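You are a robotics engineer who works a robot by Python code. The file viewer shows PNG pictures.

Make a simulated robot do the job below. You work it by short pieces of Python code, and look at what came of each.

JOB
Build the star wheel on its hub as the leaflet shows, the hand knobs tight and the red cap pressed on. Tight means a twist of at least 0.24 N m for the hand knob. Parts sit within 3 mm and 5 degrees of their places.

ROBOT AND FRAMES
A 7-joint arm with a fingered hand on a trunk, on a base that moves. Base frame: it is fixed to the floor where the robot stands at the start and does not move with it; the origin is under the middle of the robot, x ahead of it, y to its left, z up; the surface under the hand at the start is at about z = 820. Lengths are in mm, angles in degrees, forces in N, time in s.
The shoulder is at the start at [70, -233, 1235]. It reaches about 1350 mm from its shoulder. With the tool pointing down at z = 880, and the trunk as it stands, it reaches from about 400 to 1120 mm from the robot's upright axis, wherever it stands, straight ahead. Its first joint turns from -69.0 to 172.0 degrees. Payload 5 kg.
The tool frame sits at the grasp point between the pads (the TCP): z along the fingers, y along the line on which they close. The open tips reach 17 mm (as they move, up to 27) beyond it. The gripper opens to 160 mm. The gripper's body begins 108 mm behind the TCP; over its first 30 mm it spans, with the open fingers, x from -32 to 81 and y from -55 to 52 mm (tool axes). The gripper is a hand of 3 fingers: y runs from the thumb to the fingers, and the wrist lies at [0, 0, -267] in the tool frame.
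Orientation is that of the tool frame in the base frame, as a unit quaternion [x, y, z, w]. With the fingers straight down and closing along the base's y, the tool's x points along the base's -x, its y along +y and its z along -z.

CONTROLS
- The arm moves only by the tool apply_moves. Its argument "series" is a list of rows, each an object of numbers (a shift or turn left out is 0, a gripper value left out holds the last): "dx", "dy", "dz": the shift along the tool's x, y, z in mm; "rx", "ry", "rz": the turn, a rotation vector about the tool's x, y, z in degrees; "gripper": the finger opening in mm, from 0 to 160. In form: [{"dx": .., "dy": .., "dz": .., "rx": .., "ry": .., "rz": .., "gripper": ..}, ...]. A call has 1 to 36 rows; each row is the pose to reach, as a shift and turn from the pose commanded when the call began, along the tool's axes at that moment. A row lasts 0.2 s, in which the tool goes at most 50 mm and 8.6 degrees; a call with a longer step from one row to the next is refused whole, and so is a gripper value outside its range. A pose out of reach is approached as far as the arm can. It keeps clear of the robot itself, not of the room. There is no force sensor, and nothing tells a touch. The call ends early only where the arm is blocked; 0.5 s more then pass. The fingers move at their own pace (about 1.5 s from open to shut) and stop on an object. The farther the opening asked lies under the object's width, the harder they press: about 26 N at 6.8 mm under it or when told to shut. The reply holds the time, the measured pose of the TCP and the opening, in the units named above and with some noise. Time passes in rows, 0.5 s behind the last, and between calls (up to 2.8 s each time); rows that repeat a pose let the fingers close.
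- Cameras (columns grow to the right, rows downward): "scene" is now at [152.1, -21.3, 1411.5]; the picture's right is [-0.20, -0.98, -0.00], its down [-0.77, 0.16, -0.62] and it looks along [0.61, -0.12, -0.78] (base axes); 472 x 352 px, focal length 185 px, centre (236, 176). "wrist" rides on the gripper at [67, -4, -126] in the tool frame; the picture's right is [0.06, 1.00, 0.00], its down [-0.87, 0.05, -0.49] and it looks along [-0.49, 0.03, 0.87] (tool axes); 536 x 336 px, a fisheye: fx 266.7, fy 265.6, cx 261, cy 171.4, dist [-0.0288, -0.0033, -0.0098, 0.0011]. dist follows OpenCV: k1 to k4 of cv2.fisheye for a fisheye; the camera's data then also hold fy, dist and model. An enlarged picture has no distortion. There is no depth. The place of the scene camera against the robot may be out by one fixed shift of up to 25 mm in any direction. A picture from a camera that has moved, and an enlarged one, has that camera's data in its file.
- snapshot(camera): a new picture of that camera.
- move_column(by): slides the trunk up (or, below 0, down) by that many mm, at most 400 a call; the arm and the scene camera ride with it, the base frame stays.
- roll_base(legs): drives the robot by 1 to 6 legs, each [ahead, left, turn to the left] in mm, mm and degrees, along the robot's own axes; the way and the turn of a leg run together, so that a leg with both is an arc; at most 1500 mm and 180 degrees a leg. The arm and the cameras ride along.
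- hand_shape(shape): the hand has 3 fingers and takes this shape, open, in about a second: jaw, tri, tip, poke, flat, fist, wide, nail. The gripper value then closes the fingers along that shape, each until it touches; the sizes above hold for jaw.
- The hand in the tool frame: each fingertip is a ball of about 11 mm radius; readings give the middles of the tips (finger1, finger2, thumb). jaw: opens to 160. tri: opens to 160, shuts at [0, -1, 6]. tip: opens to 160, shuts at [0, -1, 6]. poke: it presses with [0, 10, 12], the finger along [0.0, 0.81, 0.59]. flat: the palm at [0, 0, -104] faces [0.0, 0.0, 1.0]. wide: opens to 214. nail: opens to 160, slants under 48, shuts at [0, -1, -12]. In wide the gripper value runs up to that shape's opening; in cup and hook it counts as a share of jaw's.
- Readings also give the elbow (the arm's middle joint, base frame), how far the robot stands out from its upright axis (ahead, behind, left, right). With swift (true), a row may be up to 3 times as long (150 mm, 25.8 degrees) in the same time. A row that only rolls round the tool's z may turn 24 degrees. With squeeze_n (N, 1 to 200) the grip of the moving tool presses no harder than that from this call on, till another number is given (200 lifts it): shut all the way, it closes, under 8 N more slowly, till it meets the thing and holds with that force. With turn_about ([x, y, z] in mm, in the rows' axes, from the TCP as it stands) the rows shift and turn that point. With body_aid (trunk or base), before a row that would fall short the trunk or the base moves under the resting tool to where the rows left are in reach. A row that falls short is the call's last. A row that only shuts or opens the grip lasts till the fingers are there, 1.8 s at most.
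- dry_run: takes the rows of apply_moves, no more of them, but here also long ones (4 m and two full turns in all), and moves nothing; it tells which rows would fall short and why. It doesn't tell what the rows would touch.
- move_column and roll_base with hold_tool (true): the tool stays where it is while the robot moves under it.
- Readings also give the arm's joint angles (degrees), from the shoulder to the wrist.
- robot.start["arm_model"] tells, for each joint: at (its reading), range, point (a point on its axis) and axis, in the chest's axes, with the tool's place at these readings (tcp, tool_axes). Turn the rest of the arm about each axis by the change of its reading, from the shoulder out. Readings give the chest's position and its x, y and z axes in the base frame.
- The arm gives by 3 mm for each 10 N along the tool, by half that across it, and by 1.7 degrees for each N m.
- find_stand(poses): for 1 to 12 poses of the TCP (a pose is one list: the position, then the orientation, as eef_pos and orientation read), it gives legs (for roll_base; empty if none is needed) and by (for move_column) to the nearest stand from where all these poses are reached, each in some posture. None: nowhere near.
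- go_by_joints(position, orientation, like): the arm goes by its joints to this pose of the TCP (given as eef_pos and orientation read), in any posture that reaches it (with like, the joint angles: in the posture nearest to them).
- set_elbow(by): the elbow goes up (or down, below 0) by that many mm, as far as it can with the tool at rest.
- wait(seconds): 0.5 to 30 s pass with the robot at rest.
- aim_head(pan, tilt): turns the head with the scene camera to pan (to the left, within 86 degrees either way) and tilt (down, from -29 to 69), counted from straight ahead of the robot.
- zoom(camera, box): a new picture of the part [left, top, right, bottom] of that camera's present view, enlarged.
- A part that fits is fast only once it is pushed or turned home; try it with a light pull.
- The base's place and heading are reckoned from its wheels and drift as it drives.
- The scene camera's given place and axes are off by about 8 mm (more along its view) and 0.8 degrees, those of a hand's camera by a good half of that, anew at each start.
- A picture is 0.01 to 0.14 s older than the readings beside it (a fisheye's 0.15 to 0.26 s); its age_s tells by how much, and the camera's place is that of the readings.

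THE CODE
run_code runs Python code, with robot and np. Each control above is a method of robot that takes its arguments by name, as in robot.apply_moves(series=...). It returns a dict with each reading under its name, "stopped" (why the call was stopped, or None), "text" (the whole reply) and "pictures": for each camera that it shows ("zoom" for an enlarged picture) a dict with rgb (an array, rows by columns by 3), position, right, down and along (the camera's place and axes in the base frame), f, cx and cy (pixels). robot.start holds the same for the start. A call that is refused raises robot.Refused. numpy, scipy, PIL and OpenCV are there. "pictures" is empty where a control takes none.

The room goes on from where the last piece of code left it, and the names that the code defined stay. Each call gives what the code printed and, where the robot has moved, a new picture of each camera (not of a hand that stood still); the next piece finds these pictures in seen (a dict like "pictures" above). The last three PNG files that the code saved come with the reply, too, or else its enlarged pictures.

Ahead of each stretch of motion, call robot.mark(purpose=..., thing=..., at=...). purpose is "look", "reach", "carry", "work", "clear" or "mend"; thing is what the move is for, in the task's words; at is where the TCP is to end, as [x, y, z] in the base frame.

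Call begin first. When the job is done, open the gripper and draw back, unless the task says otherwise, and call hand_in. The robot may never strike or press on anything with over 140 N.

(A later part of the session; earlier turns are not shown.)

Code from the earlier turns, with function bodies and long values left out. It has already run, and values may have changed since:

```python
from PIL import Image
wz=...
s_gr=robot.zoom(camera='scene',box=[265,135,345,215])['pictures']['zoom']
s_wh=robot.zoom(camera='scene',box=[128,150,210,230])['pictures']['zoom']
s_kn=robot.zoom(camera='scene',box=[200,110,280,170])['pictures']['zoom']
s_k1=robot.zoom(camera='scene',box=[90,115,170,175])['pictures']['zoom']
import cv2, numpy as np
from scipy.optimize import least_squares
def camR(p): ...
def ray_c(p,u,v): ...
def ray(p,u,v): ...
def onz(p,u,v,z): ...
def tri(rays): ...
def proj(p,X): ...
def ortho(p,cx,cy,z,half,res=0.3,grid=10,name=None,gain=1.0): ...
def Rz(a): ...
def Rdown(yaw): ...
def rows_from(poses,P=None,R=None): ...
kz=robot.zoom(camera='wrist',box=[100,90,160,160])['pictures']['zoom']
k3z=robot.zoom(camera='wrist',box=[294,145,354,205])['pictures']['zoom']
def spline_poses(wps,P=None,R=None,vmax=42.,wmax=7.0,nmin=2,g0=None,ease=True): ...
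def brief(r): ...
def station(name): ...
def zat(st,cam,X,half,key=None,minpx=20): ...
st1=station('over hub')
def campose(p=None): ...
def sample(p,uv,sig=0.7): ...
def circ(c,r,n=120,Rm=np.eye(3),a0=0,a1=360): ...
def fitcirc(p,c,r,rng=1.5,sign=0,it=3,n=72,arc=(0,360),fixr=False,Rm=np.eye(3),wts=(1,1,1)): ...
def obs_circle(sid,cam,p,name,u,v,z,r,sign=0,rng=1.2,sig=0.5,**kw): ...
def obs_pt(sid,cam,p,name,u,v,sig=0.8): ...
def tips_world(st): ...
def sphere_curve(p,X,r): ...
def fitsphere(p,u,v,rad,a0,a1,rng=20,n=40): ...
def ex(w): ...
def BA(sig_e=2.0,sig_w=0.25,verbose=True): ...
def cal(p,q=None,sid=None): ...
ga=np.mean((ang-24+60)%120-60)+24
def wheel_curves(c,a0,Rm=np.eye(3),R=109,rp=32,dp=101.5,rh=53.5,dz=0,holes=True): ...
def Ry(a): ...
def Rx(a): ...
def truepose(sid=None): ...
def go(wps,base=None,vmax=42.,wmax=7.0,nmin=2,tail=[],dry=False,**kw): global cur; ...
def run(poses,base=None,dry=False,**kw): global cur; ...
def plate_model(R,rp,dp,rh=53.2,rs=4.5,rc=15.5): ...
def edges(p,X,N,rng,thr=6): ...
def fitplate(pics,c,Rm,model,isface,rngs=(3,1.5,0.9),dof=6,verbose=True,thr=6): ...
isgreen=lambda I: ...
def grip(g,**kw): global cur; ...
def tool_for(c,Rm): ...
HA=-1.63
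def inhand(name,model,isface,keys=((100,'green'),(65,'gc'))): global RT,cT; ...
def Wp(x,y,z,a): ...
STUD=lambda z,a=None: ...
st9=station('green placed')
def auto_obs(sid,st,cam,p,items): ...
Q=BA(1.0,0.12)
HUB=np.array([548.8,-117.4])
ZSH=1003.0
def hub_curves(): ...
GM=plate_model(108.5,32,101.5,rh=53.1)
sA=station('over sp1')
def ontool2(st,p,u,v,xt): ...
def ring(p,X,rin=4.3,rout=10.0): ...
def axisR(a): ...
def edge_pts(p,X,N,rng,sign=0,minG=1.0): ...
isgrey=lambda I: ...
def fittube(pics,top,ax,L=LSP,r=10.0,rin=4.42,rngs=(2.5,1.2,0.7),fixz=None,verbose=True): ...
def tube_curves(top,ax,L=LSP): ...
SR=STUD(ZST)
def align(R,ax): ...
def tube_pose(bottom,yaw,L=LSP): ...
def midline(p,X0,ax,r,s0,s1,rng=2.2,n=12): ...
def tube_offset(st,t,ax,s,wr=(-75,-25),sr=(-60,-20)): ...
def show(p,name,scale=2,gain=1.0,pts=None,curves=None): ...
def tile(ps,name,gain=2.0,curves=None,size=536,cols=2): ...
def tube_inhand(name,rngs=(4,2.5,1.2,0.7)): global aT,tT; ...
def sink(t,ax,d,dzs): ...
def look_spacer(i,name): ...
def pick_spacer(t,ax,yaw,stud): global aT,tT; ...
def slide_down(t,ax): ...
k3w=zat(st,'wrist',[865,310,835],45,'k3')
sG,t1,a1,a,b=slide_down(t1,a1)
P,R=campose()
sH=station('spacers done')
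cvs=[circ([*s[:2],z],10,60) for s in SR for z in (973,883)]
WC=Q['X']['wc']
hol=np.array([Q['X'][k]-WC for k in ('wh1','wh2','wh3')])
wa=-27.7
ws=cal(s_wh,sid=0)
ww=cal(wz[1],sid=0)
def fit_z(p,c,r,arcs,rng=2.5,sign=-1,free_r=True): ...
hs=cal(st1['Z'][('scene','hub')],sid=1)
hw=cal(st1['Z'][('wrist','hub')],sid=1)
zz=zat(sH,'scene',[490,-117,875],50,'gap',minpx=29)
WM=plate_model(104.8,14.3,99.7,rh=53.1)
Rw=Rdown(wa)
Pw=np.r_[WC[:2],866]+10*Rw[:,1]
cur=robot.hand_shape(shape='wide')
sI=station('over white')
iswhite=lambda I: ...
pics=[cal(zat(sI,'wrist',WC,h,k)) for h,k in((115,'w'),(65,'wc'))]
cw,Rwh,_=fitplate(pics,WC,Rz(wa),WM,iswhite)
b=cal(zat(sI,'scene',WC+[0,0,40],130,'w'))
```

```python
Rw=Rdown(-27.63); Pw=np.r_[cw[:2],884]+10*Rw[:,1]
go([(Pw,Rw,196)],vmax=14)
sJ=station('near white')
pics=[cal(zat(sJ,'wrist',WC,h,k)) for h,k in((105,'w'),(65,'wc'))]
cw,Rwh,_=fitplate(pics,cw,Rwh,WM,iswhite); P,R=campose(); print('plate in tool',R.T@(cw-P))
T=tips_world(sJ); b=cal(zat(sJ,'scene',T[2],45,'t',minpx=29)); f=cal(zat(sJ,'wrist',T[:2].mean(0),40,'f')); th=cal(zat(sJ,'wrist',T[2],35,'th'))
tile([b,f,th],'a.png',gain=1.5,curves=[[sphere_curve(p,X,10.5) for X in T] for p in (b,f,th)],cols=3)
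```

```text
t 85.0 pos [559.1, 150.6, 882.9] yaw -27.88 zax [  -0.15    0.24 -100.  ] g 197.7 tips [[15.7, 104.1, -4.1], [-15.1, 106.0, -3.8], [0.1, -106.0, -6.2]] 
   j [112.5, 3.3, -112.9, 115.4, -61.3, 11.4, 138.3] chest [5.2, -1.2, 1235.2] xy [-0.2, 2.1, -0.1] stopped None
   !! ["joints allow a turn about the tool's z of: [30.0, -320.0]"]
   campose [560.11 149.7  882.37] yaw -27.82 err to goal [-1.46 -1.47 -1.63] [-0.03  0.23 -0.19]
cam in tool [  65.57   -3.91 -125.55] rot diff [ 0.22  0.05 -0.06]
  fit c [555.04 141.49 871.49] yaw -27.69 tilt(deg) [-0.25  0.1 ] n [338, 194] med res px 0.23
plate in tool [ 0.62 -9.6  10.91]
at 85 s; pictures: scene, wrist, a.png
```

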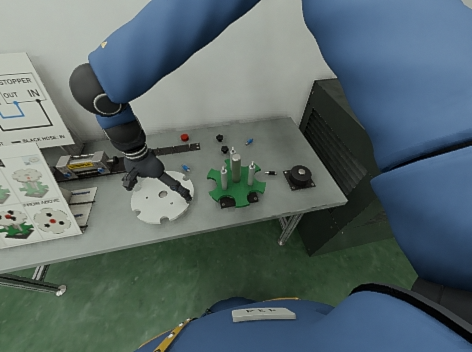

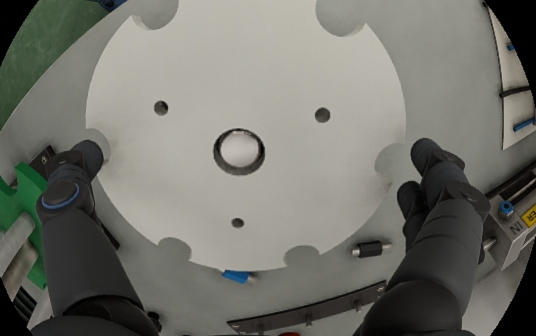

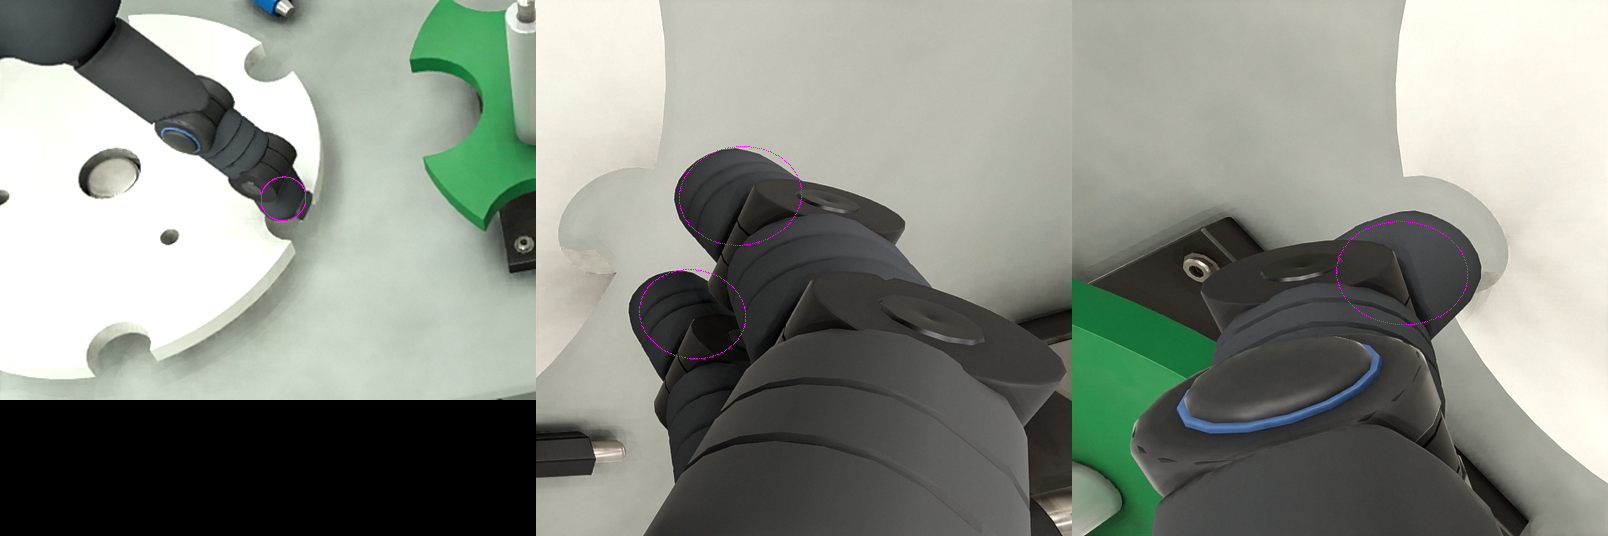

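```python
P,R=campose(); R2=Rz(0.13)@R; P2=P+R@np.array([0.6,0.2,0])
run([(P2+[0,0,-1],R2,208),(P2+[0,0,-5],R2,208),(P2+[0,0,-11],R2,208),(P2+[0,0,-17],R2,208),(P2+[0,0,-20],R2,208)],(P,R))
sK=station('white open')
pics=[cal(zat(sK,'wrist',WC,h,k)) for h,k in((100,'w'),(65,'wc'))]
cw,Rwh,_=fitplate(pics,cw,Rwh,WM,iswhite); P,R=campose(); print('plate in tool',R.T@(cw-P))
T=tips_world(sK); b=cal(zat(sK,'scene',T[2],45,'t',minpx=29)); f=cal(zat(sK,'wrist',T[:2].mean(0),40,'f')); th=cal(zat(sK,'wrist',T[2],35,'th'))
tile([b,f,th],'a.png',gain=1.3,curves=[[sphere_curve(p,X,10.5) for X in T] for p in (b,f,th)],cols=3)
```

```text
t 86.4 pos [559.0, 149.6, 863.3] yaw -27.18 zax [  -0.54    0.34 -100.  ] g 207.1 tips [[14.9, 113.2, -9.1], [-14.9, 114.9, -10.1], [0.1, -115.3, -11.7]] 
   j [111.4, 2.7, -114.4, 115.1, -60.2, 10.0, 137.7] chest [5.1, -0.6, 1234.1] xy [-0.2, 2.1, -0.1] stopped None
   !! ["joints allow a turn about the tool's z of: [40.0, -310.0]"]
   campose [559.38 150.37 863.13] yaw -27.28 err to goal [-0.29  0.21  0.76] [-0.    0.04  0.41]
cam in tool [  67.31   -2.62 -125.68] rot diff [ 0.19 -0.13  0.09]
  fit c [554.66 141.33 871.91] yaw -27.65 tilt(deg) [-0.24  0.19] n [341, 197] med res px 0.20
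plate in tool [  0.08 -10.22  -8.76]
at 86 s; pictures: scene, wrist, a.png
```

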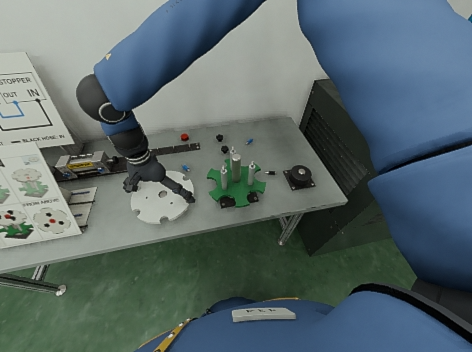

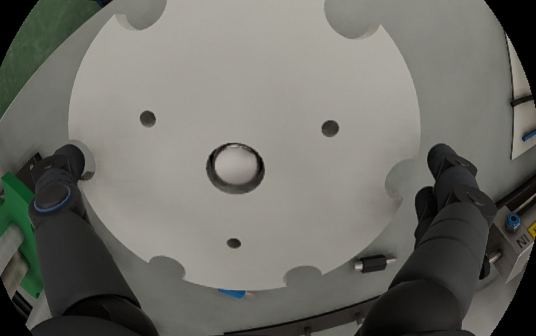

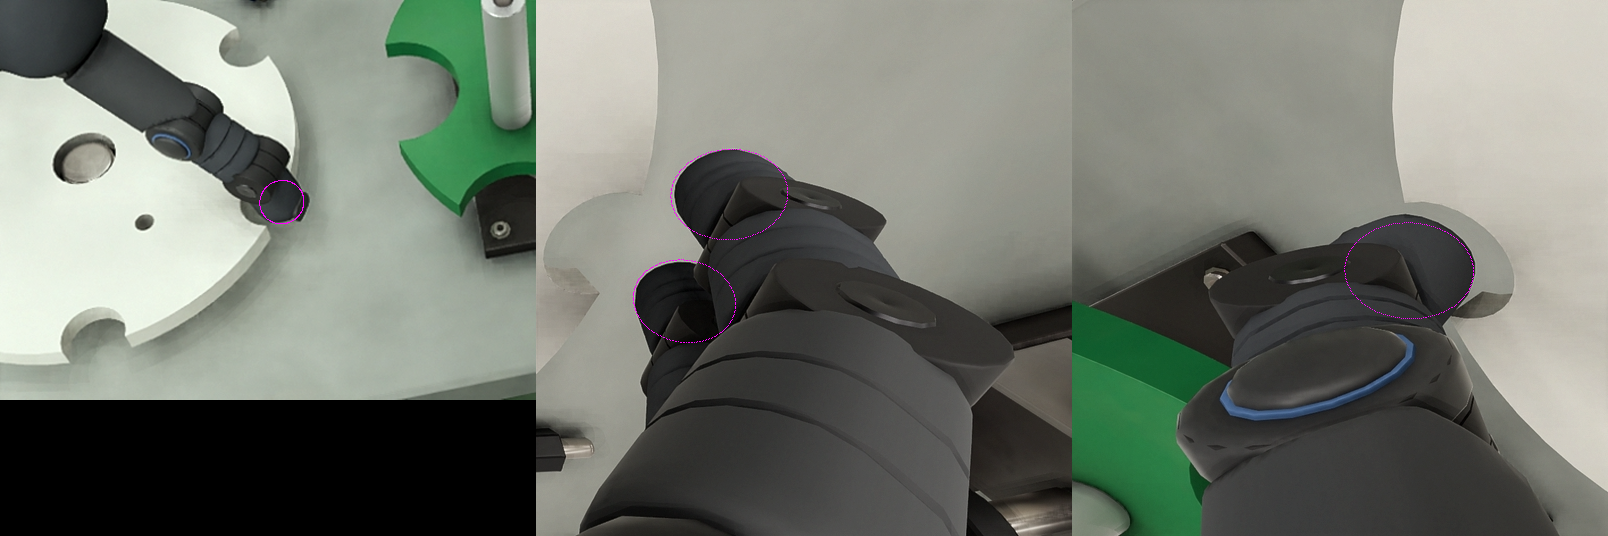

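```python
grip(165)
P,R=campose(); cT=R.T@(cw-P); RT=R.T@Rwh
sL,cw,Rwh=inhand('white closed',WM,iswhite,keys=((100,'w'),(65,'wc')))
T=tips_world(sL); b=cal(zat(sL,'scene',T[2],45,'t',minpx=29)); f=cal(zat(sL,'wrist',T[:2].mean(0),40,'f')); th=cal(zat(sL,'wrist',T[2],35,'th'))
tile([b,f,th],'a.png',gain=1.3,curves=[[sphere_curve(p,X,10.5) for X in T] for p in (b,f,th)],cols=3)
```

```text
t 87.4 pos [560.0, 150.5, 865.1] yaw -27.18 zax [  -0.29    0.48 -100.  ] g 185.4 tips [[14.3, 104.6, -1.9], [-14.7, 103.6, -1.2], [-0.7, -105.1, -3.9]] 
   j [111.5, 2.7, -114.3, 115.1, -60.2, 10.1, 137.7] chest [4.7, -1.0, 1234.1] xy [-0.2, 2.1, -0.1] stopped None
cam in tool [  67.15   -4.24 -125.19] rot diff [ 0.17 -0.11  0.16]
  fit c [555.05 141.13 872.38] yaw -27.73 tilt(deg) [-0.24  0.05] n [308, 203] med res px 0.22
in tool [ 0.2  -9.79 -7.98] change [-0.44 -0.   -0.47] [-0.13  0.06  0.08]
at 87 s; pictures: scene, wrist, a.png
```

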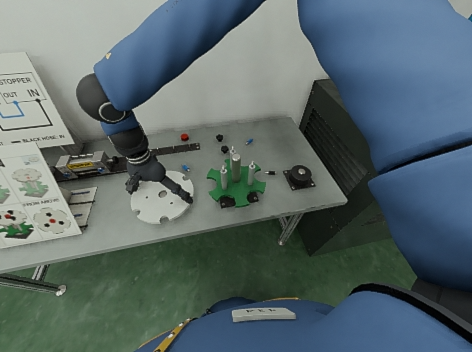

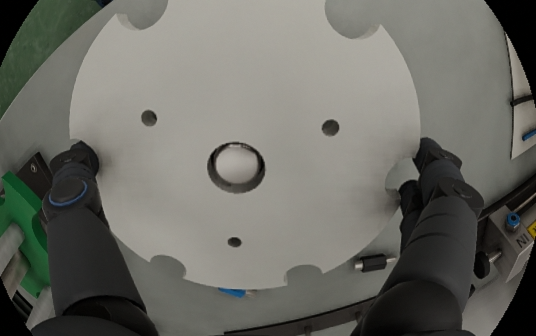

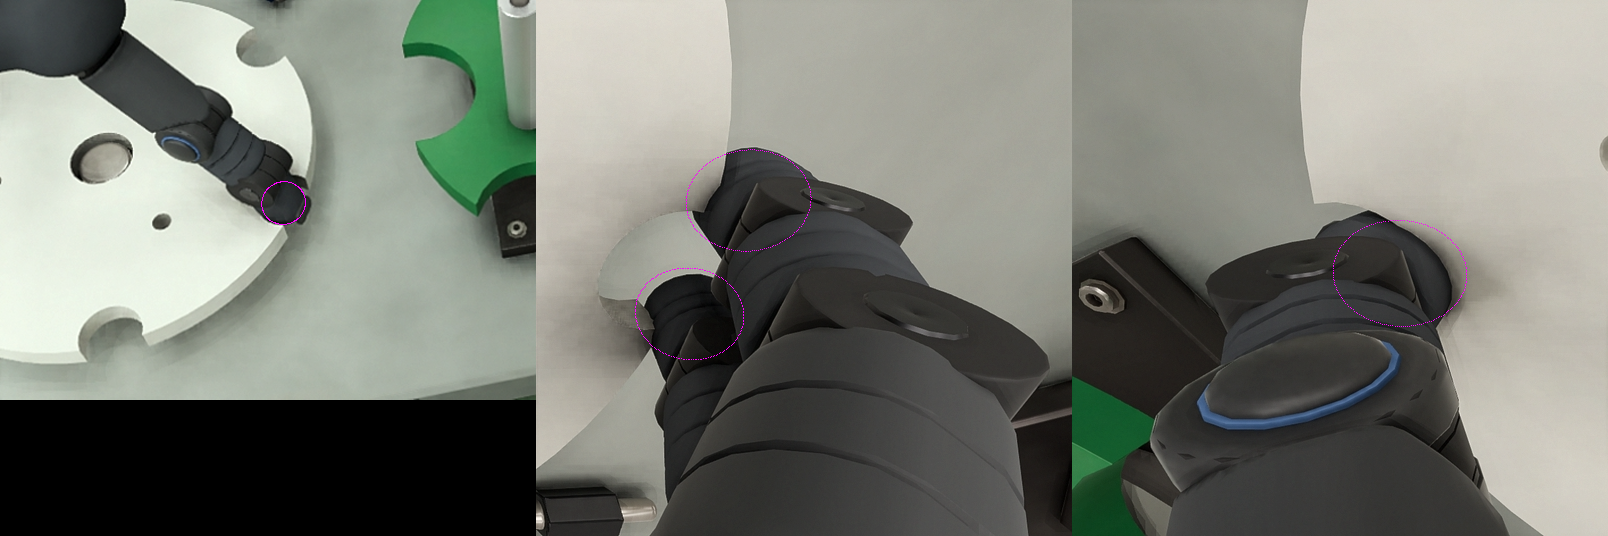

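```python
P,R=campose()
Pt,Rt=tool_for([*HUB,985],Rz(HA))
robot.mark(purpose='carry',thing='white plate',at=[round(float(v)) for v in Pt])
run([(P+[0,0,z],R,None) for z in (2,6,12,20,26)],(P,R))
sM,cw,Rwh=inhand('white lifted',WM,iswhite,keys=((100,'w'),(65,'wc')))
show(cal(sM['Z'][('wrist','w')]),'a.png',gain=1.2,curves=wheel_curves(cw,0,Rwh,R=104.8,rp=14.3,dp=99.7))
```

```text
t 88.8 pos [559.6, 149.8, 889.3] yaw -27.18 zax [  -0.29    0.48 -100.  ] g 185.9 tips [[15.2, 102.6, -2.6], [-15.0, 103.0, -2.3], [0.3, -105.5, -3.3]] 
   j [113.1, 3.5, -112.6, 115.6, -61.3, 12.0, 137.9] chest [5.1, -0.8, 1234.1] xy [-0.2, 2.1, -0.1] stopped None
   !! ["joints allow a turn about the tool's z of: [30.0, -320.0]"]
   campose [560.16 150.15 890.35] yaw -27.31 err to goal [ 0.45  0.41 -0.05] [ 0.03 -0.06  0.04]
cam in tool [  66.99   -3.02 -126.89] rot diff [ 0.12 -0.14  0.12]
  fit c [555.52 141.46 897.68] yaw -27.74 tilt(deg) [ 0.17 -0.21] n [304, 203] med res px 0.23
in tool [ 0.15 -9.84 -7.34] change [-0.05 -0.05  0.64] [0.02 0.52 0.05]
at 89 s; pictures: scene, wrist, a.png
```

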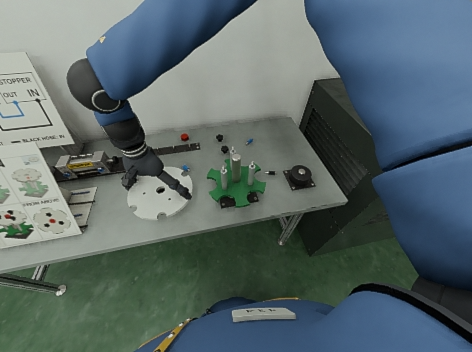

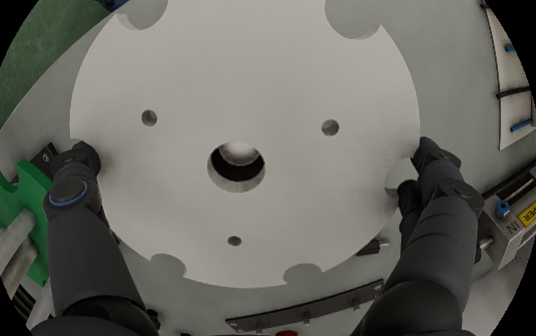

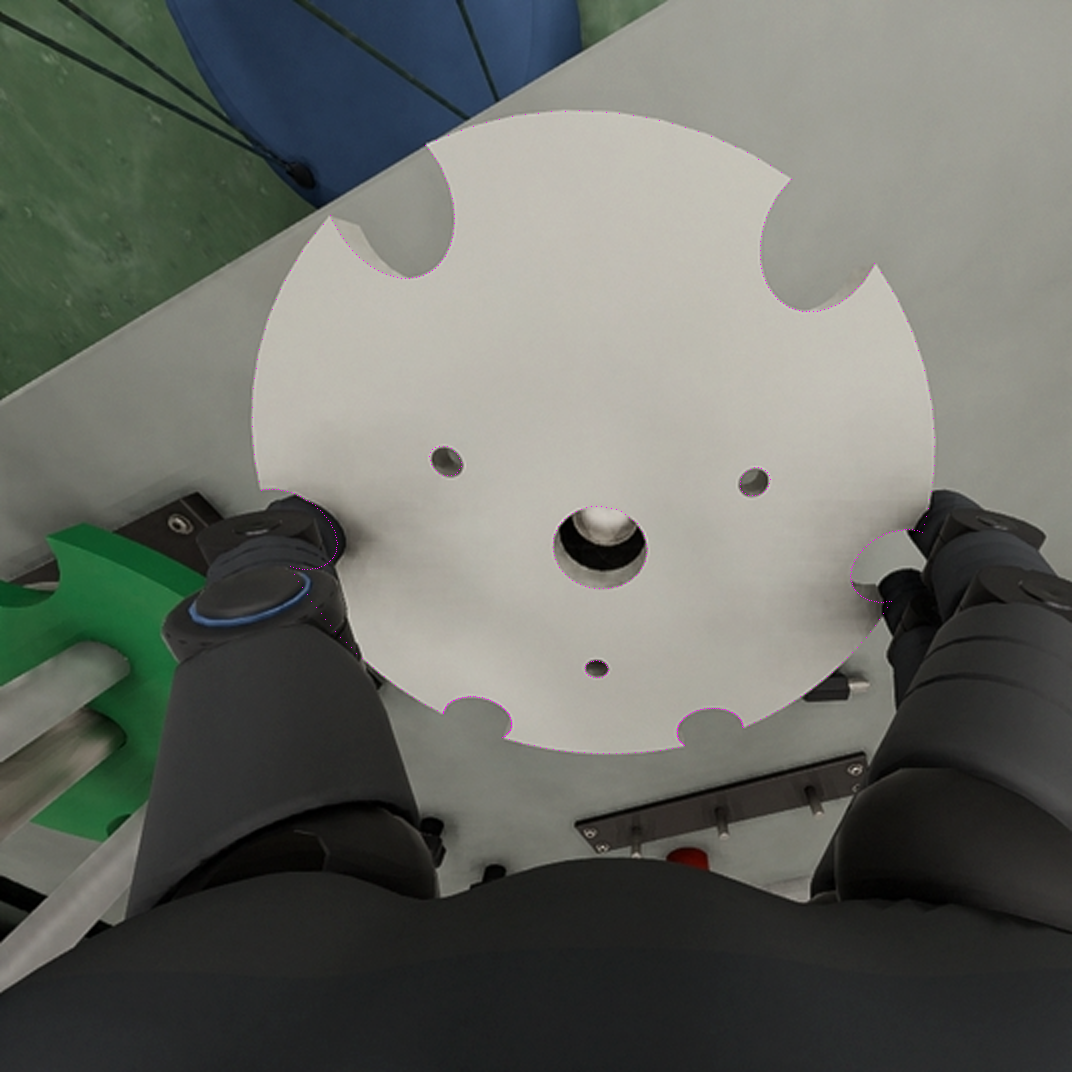

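```python
z0=cT[2]
sM,cw,Rwh=inhand('white lifted 2',WM,iswhite,keys=((100,'w'),(65,'wc')))
assert abs(cT[2]-z0)<0.4
go([Wp(556,138,945,-25),Wp(555,110,1015,-20),Wp(552,20,1042,-10),Wp(549,-95,1042,-3),Wp(*HUB,1034,HA),Wp(*HUB,1019.5,HA)],vmax=24,wmax=5)
sN,cw,Rwh=inhand('white over hub',WM,iswhite,keys=((100,'w'),(65,'wc')))
a=cal(zat(sN,'wrist',cw+[0,0,-8],28,'ctr')); b=cal(zat(sN,'scene',[*HUB,975],120,'hub'))
show(a,'a.png',gain=1.2,curves=hub_curves()); show(b,'b.png',scale=3,gain=1.0,curves=hub_curves()+wheel_curves(cw,0,Rwh,R=104.8,rp=14.3,dp=99.7))
```

```text
cam in tool [  66.99   -3.02 -126.89] rot diff [ 0.12 -0.14  0.12]
  fit c [555.53 141.45 897.69] yaw -27.75 tilt(deg) [ 0.18 -0.22] n [309, 203] med res px 0.24
in tool [ 0.13 -9.85 -7.35] change [-0.02 -0.   -0.01] [-0.01  0.01  0.01]
t 92.6 pos [547.4, -108.4, 1011.6] yaw -1.38 zax [   0.6    -0.41 -100.  ] g 186.0 tips [[14.7, 104.2, -2.0], [-14.8, 103.9, -2.4], [0.0, -104.1, -2.7]] 
   j [128.0, 31.9, -116.0, 133.3, -65.5, 19.7, 99.7] chest [3.9, -4.1, 1233.0] xy [-0.2, 2.1, -0.1] stopped None
   !! ["joints allow a turn about the tool's z of: [70.0, -270.0]"]
   campose [ 549.18 -106.92 1011.93] yaw -1.42 err to goal [-0.01  0.64 -0.21] [-0.19 -0.08 -0.23]
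cam in tool [  65.51   -2.39 -126.19] rot diff [ 0.02 -0.12  0.04]
  fit c [ 548.97 -115.97 1018.65] yaw -1.91 tilt(deg) [-0.39 -0.05] n [293, 203] med res px 0.24
in tool [-0.07 -9.08 -6.69] change [-0.21  0.77  0.66] [-0.24 -0.06  0.05]
at 93 s; pictures: scene, wrist, a.png, b.png
```

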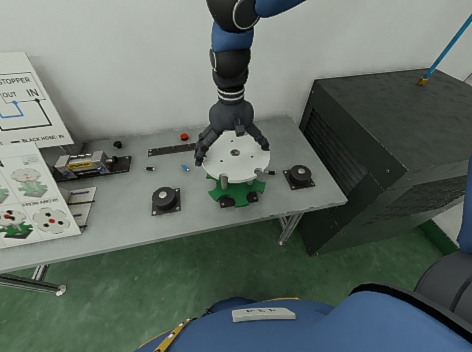

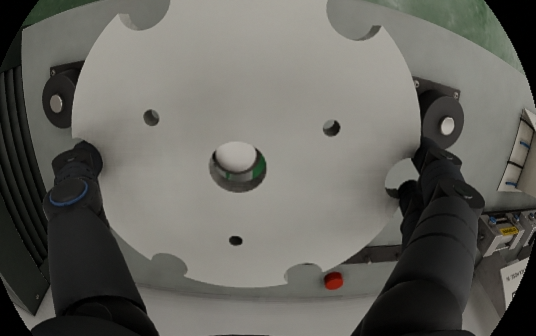

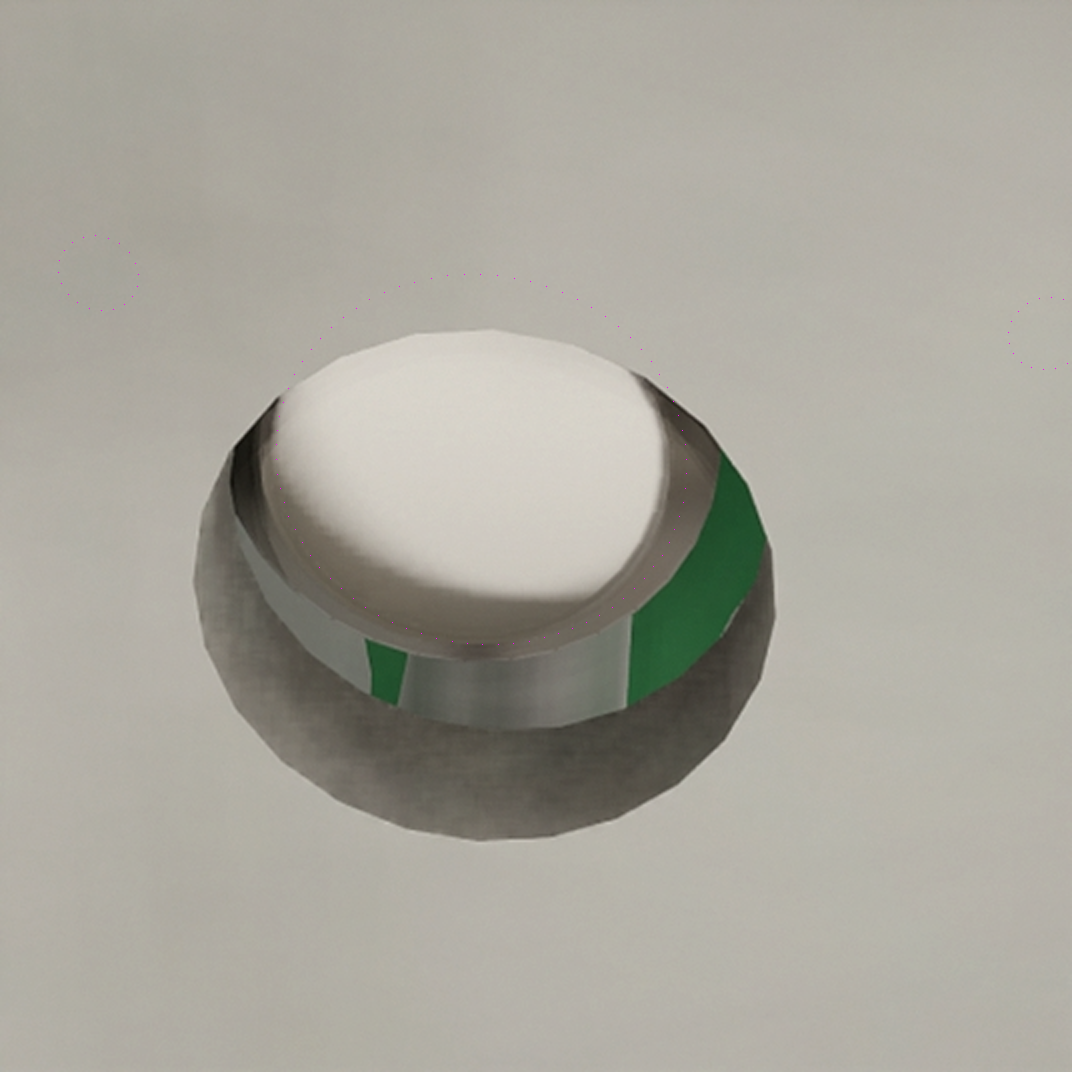

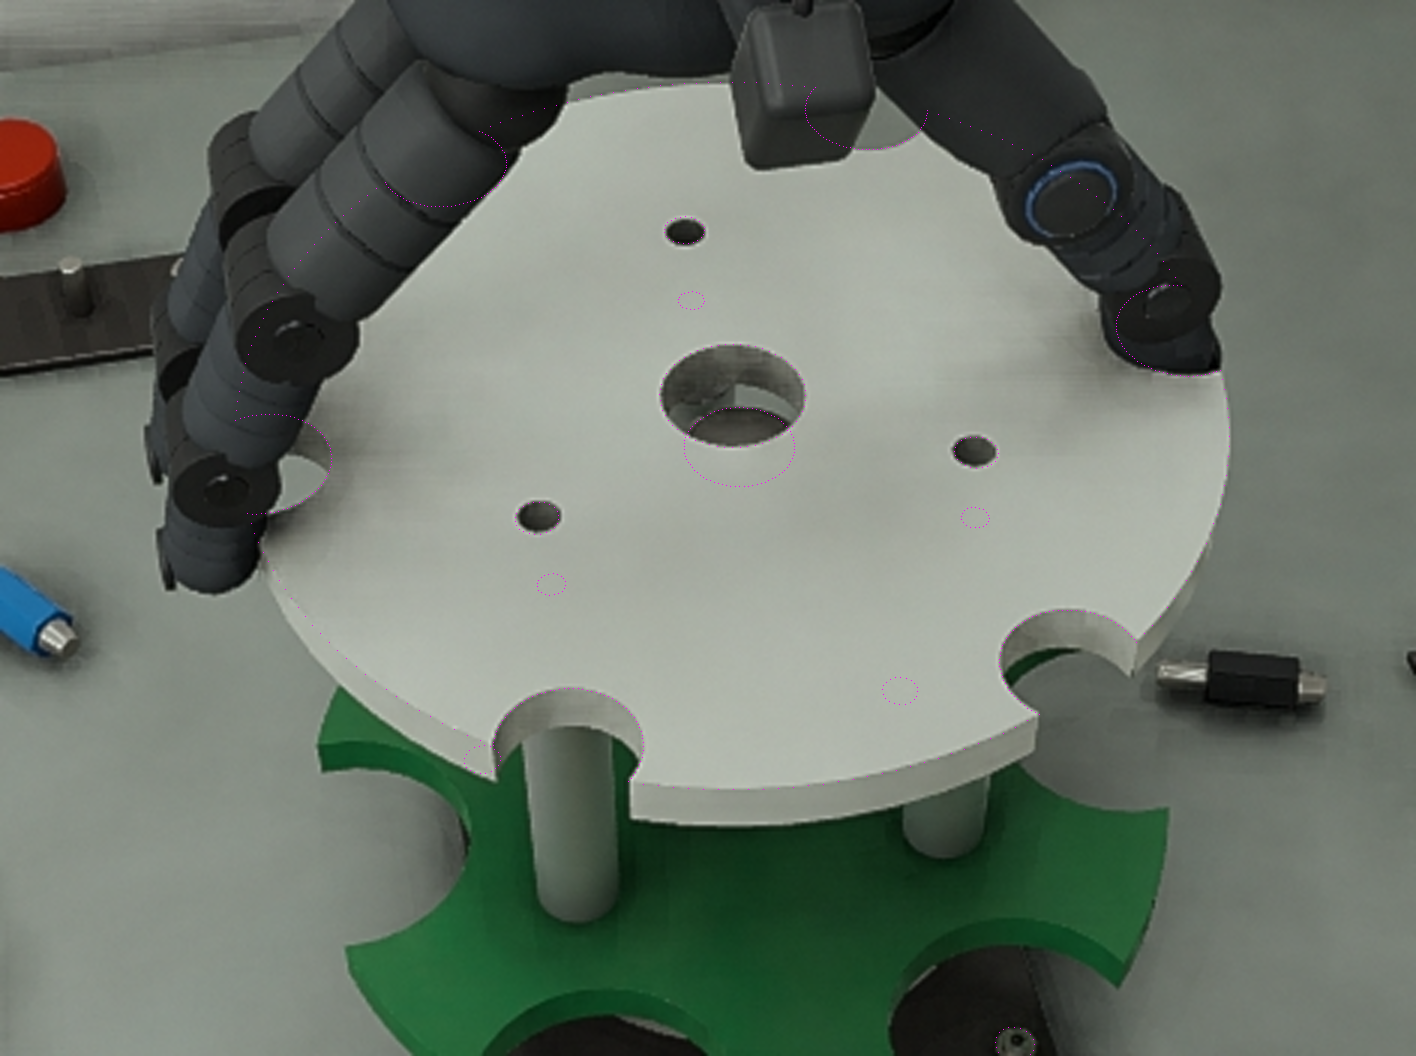

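```python
E=np.array([onz(a,u/2,v/2,ZSH-3)[:2] for u,v in [(231,470),(713,490),(470,660),(345,626),(600,632),(680,565),(265,550)]])
s=least_squares(lambda q:np.linalg.norm(E-q[:2],axis=1)-q[2],[548,-117,15]); print('shaft rim',s.x,s.fun,'plate',cw)
E=np.array([onz(a,u/2,v/2,ZSH)[:2] for u,v in [(263,455),(668,455),(465,640),(640,545),(300,555)]])
s=least_squares(lambda q:np.linalg.norm(E-q[:2],axis=1)-q[2],[548,-117,12]); print('shaft top',s.x,s.fun)
fitplate([b],cw,Rwh,WM,iswhite,dof=3); 
fitplate([b],[*HUB,884],Rz(-2),GM,isgreen,dof=3)
for k in (1,2): print(k,midline(b,SR[k],[0,0,1.],10,-112,-95))
print('L before',midline(cal(sH['Z'][('scene','hub')]),SR[1],[0,0,1.],4,-18,-5),midline(cal(sH['Z'][('scene','hub')]),SR[2],[0,0,1.],4,-18,-5))
```

```text
shaft rim [ 549.17 -118.23   14.58] [-0.04  0.03 -0.05  0.13 -0.07  0.02 -0.02] plate [ 548.97 -115.97 1018.65]
shaft top [ 548.65 -118.43   11.76] [-0.03  0.16  0.13 -0.24 -0.02]
  fit c [ 549.09 -116.08 1018.65] yaw -1.93 tilt(deg) [-0.39 -0.05] n [240] med res px 0.31
  fit c [ 550.21 -117.66  884.  ] yaw -2.03 tilt(deg) [0. 0.] n [99] med res px 0.61
1 (array([ 0.13,  0.99, -0.  ]), np.float64(-0.4574790983330841), np.float64(9.940019785512813))
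2 (array([ 0.36,  0.93, -0.  ]), np.float64(0.12173574472376547), np.float64(10.022956218293828))
L before (array([ 0.13,  0.99, -0.  ]), np.float64(-1.1407456479876685), np.float64(3.1269697118140973)) (array([ 0.36,  0.93, -0.  ]), np.float64(-0.362991336605917), np.float64(3.547430914416115))
at 93 s; pictures: none, as the robot has not moved
```

```python
P,R=campose(); R2=Rz(0.25)@R; d=np.array([0,-2.0,0])
run([(P+d+[0,0,-z],R2,None) for z in (0.5,2.5,5,7.5,10,12.5,15,17.5,20)],(P,R))
sO,cw,Rwh=inhand('white on studs',WM,iswhite,keys=((100,'w'),(65,'wc')))
b=cal(zat(sO,'scene',[*HUB,975],120,'hub')); show(b,'b.png',gain=1.0); show(sO['Z'][('wrist','wc')],'a.png',gain=1.2)
```

```text
t 94.6 pos [548.4, -108.9, 991.1] yaw -0.92 zax [   0.2   -0.  -100. ] g 184.4 tips [[15.0, 102.7, -1.7], [-14.4, 102.6, -1.3], [-0.2, -105.7, -3.1]] 
   j [126.1, 31.8, -116.6, 133.4, -65.2, 17.4, 99.2] chest [3.8, -4.3, 1232.9] xy [-0.2, 2.1, -0.1] stopped None
   !! ["joints allow a turn about the tool's z of: [70.0, -270.0]"]
   campose [ 549.25 -108.65  992.47] yaw -0.94 err to goal [0.07 0.27 0.54] [0.05 0.05 0.23]
cam in tool [  66.8    -3.27 -127.03] rot diff [ 0.2  -0.29  0.02]
  fit c [ 549.09 -118.06  998.92] yaw -1.46 tilt(deg) [-1.17  0.05] n [292, 201] med res px 0.20
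in tool [-0.04 -9.43 -6.42] change [ 0.03 -0.35  0.27] [ 0.13 -0.83  0.03]
at 95 s; pictures: scene, wrist, b.png, a.png
```

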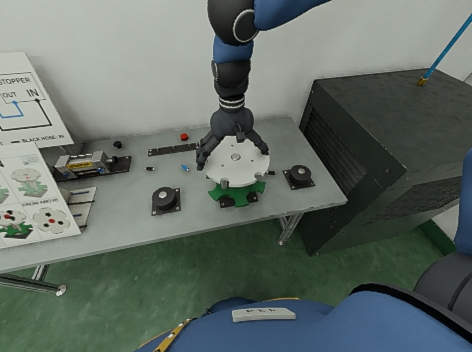

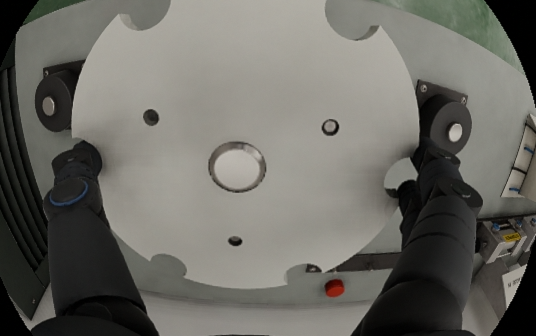

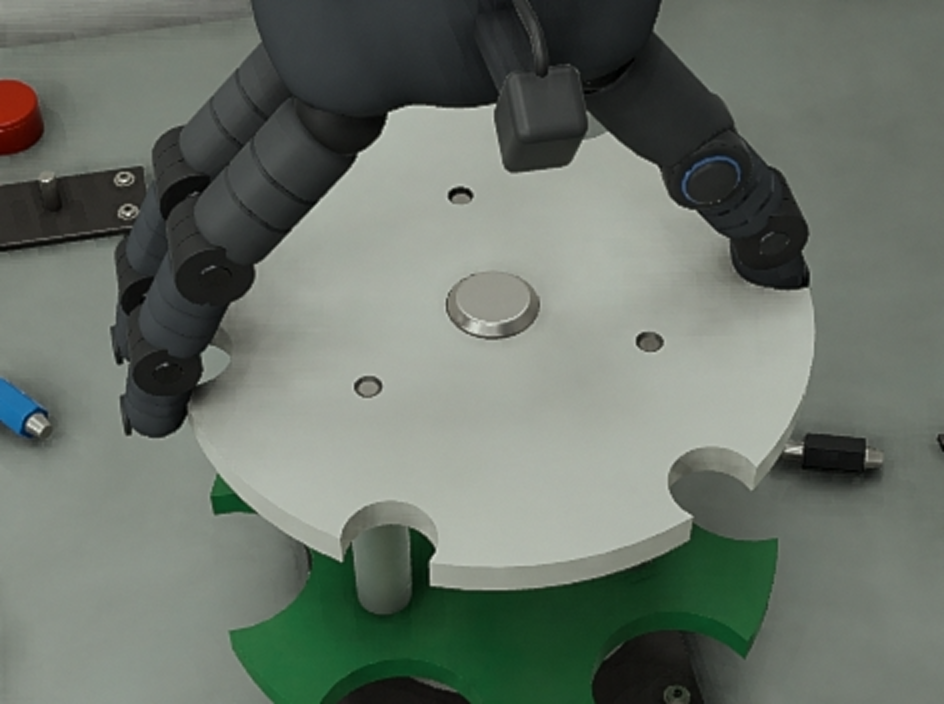

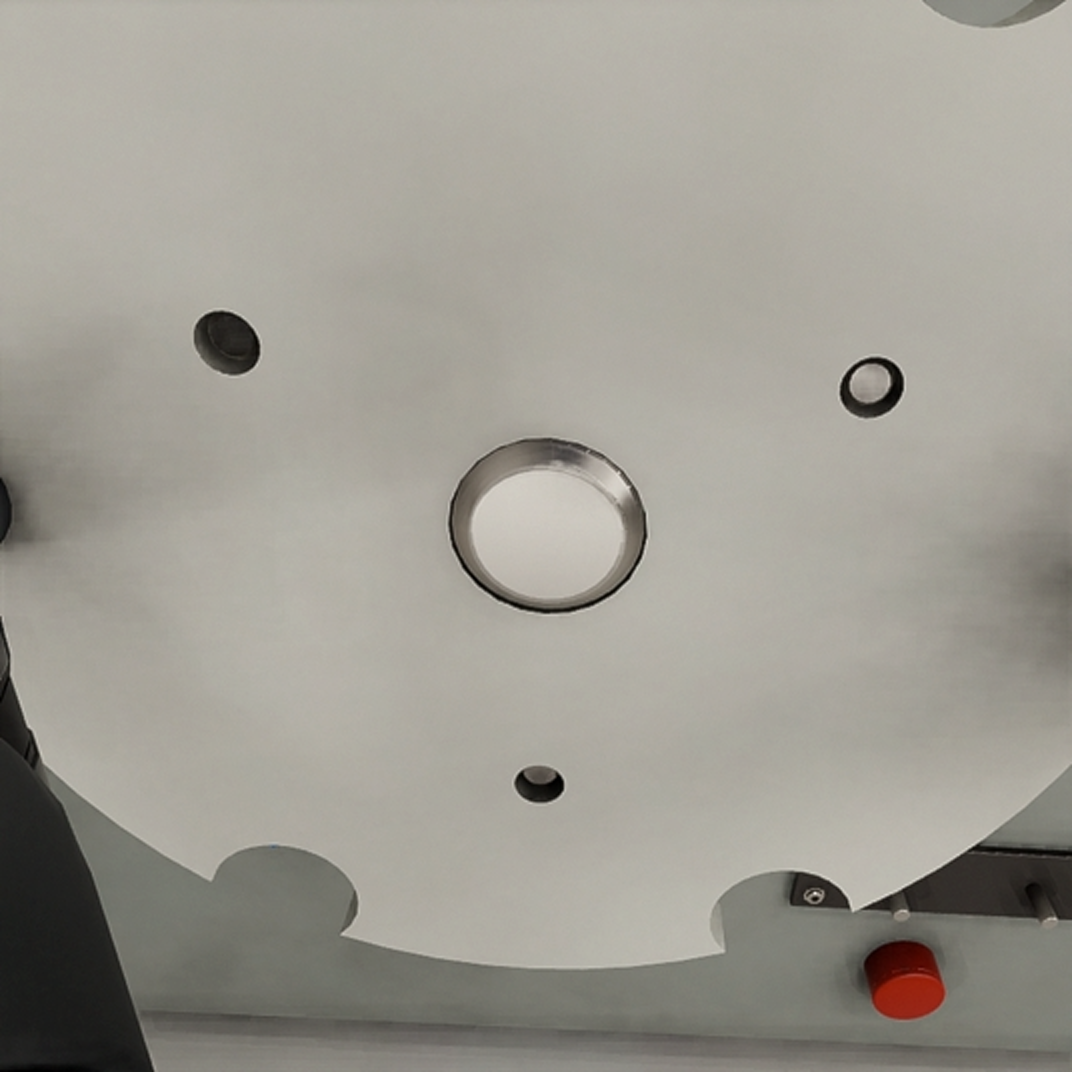

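```python
P,R=campose()
run([(P+[0,0,-z],R,None) for z in (3,7,11,14,15.5)],(P,R))
sP,cw,Rwh=inhand('white down',WM,iswhite,keys=((100,'w'),(65,'wc')))
P,R=campose()
robot.mark(purpose='clear',thing='white plate',at=[549,-108,1040])
run([(P,R,206),(P+[0,0,6],R,206),(P+[0,0,26],R,206),(P+[0,0,52],R,206),(P+[0,0,64],R,206)],(P,R))
sQ=station('white placed')
pics=[cal(zat(sQ,'wrist',[*HUB,985],105,'w'))]; b=cal(zat(sQ,'scene',[*HUB,965],120,'hub'))
fitplate(pics,[*HUB,985],Rz(HA),WM,iswhite); fitplate([b],[*HUB,985],Rz(HA),WM,iswhite);fitplate([b],[*HUB,985],Rz(HA),WM,iswhite,dof=3)
show(b,'b.png',scale=3,gain=1.0,curves=hub_curves()+wheel_curves([*HUB,985],HA,R=104.8,rp=14.3,dp=99.7)); show(pics[0],'a.png',gain=1.2)
```

```text
t 95.8 pos [548.7, -109.8, 979.8] yaw -1.03 zax [   0.4   -0.  -100. ] g 184.9 tips [[15.0, 102.7, -1.7], [-14.4, 102.6, -1.3], [-0.2, -105.7, -3.1]] 
   j [125.0, 31.6, -117.4, 133.5, -64.6, 15.8, 99.3] chest [4.3, -6.0, 1235.4] xy [-0.2, 2.1, -0.1] stopped None
   !! ["joints allow a turn about the tool's z of: [70.0, -270.0]"]
   campose [ 549.21 -108.5   980.49] yaw -1.02 err to goal [-0.04  0.15  3.52] [ 0.07  0.07 -0.08]
cam in tool [  66.76   -2.41 -126.57] rot diff [ 0.13 -0.11 -0.01]
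  fit c [ 549.12 -117.9   987.12] yaw -1.62 tilt(deg) [-0.3   0.02] n [259, 141] med res px 0.25
in tool [-0.12 -9.41 -6.6 ] change [-0.08  0.02 -0.18] [0.05 0.8  0.08]
t 98.0 pos [548.3, -108.3, 1039.8] yaw -0.92 zax [   0.4   -0.  -100. ] g 203.2 tips [[14.6, 114.4, -9.3], [-14.7, 113.2, -9.3], [-0.5, -115.7, -11.0]] 
   j [130.5, 32.5, -115.1, 132.8, -66.1, 22.9, 98.6] chest [3.4, -3.7, 1232.3] xy [-0.2, 2.1, -0.1] stopped None
   !! ["joints allow a turn about the tool's z of: [70.0, -270.0]"]
   campose [ 547.63 -110.37 1039.06] yaw -0.89 err to goal [-1.58 -1.86 -5.43] [-0.06 -0.06  0.14]
cam in tool [  68.02   -5.69 -125.07] rot diff [ 0.19 -0.17 -0.03]
  fit c [ 548.09 -119.58  989.5 ] yaw -1.50 tilt(deg) [-0.21  0.05] n [326] med res px 0.15
  fit c [ 548.82 -117.53  987.25] yaw -1.49 tilt(deg) [-0.16 -0.01] n [334] med res px 0.22
  fit c [ 550.8  -117.98  985.  ] yaw -1.51 tilt(deg) [0. 0.] n [332] med res px 0.64
at 98 s; pictures: scene, wrist, b.png, a.png
```

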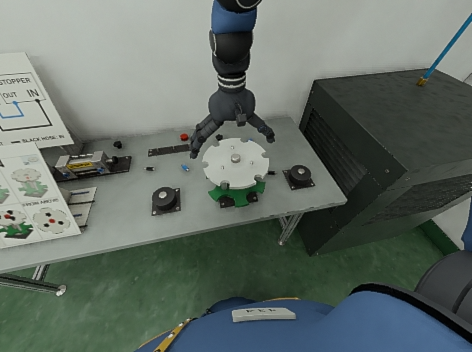

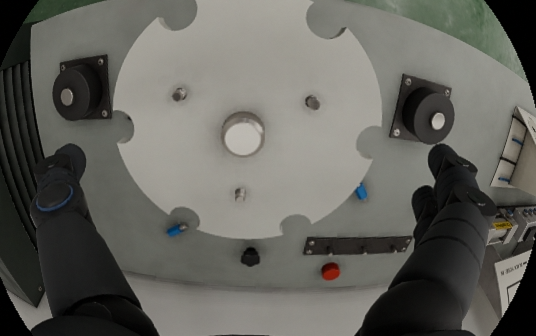

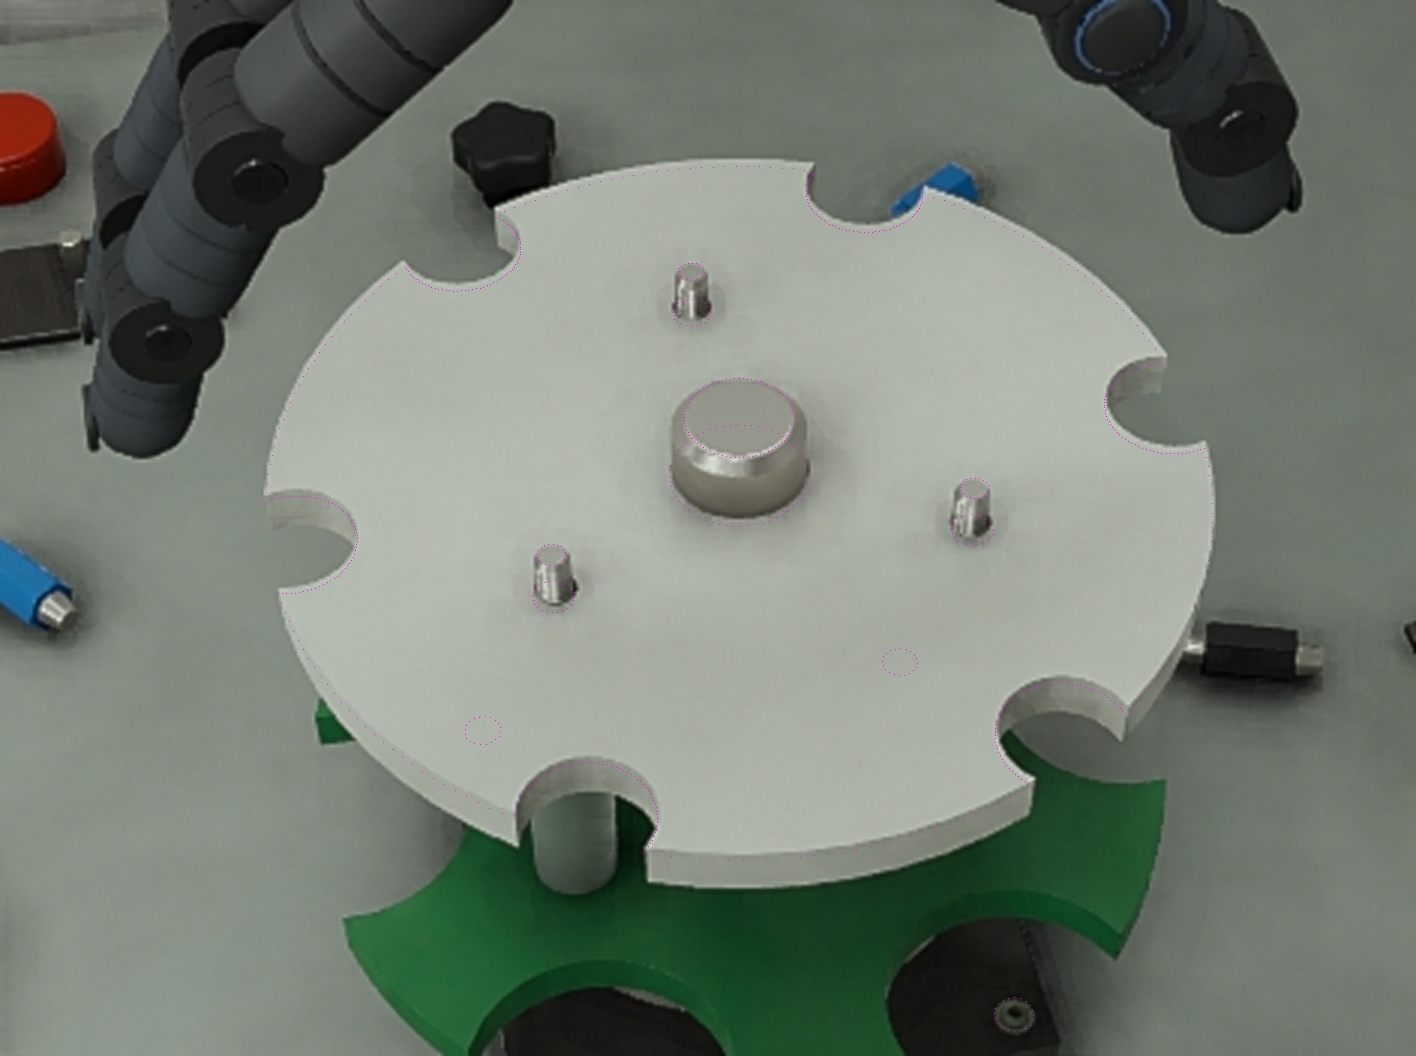

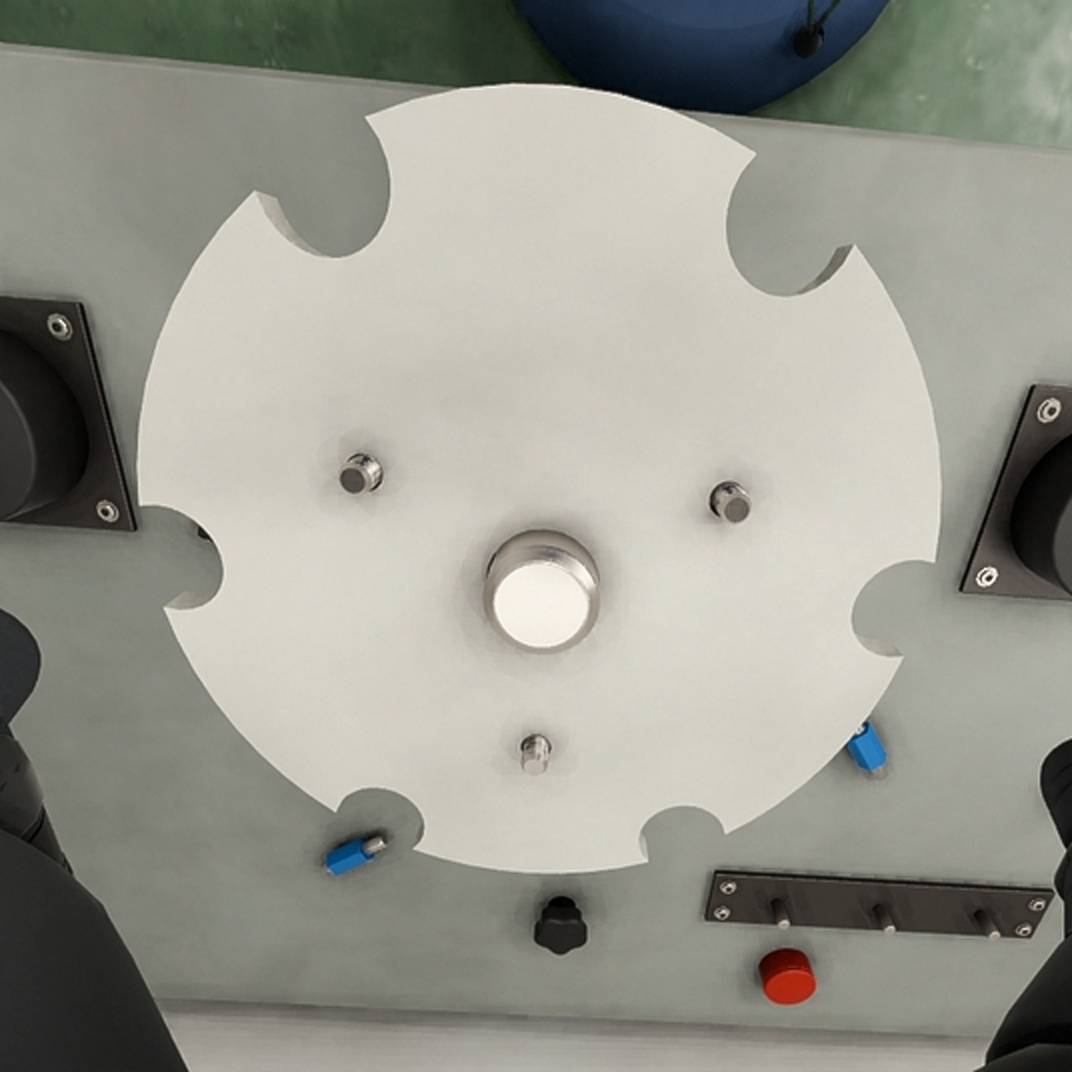

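```python
ZW=987.2
k1w=cal(st1['Z'][('wrist','knobs')],sid=1); k1s=cal(s_kn,sid=0); k1z=cal(kz,sid=0); k1A=cal(sA['Z'][('wrist','knobs')])
print(tri([ray(k1w,561/2,303/2),ray(k1s,370/2,432/2),ray(k1z,507/2,372/2),ray(k1A,243,155)]))
print(tri([ray(k1w,481/2,735/2),ray(k1s,314/2,296/2),ray(k1z,656/2,842/2),ray(k1A,332,413)]))
k3a=cal(k3z,sid=0); k3b=cal(s_k1,sid=0); k3c=cal(k3w)
print(tri([ray(k3a,524/2,555/2),ray(k3b,213,145)]))
ims=[]
for p,c in ((k1w,(787,-106)),(k1z,(787,-106)),(k1s,(787,-106)),(k1w,(847,-98)),(k1z,(847,-98)),(k1s,(847,-98))):
    ims.append(ortho(p,*c,850,35,res=0.14,grid=10,gain=2.5))
Image.fromarray(np.vstack([np.hstack(ims[:3]),np.hstack(ims[3:])])).save('a.png')
show(k3c,'b.png',gain=2)
```

```text
(array([ 759.83, -116.57,  849.54]), [np.float64(0.6132242889776436), np.float64(0.7794881598137645), np.float64(0.9281851952153115), np.float64(0.525384829605589)])
(array([ 843.64, -109.55,  848.57]), [np.float64(0.9290146653637112), np.float64(0.7153754090913028), np.float64(0.6132113299242604), np.float64(0.8123796015489135)])
(array([908.44, 352.47, 842.16]), [np.float64(0.47556217140521073), np.float64(0.47556217140512086)])
at 98 s; pictures: a.png, b.png
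```

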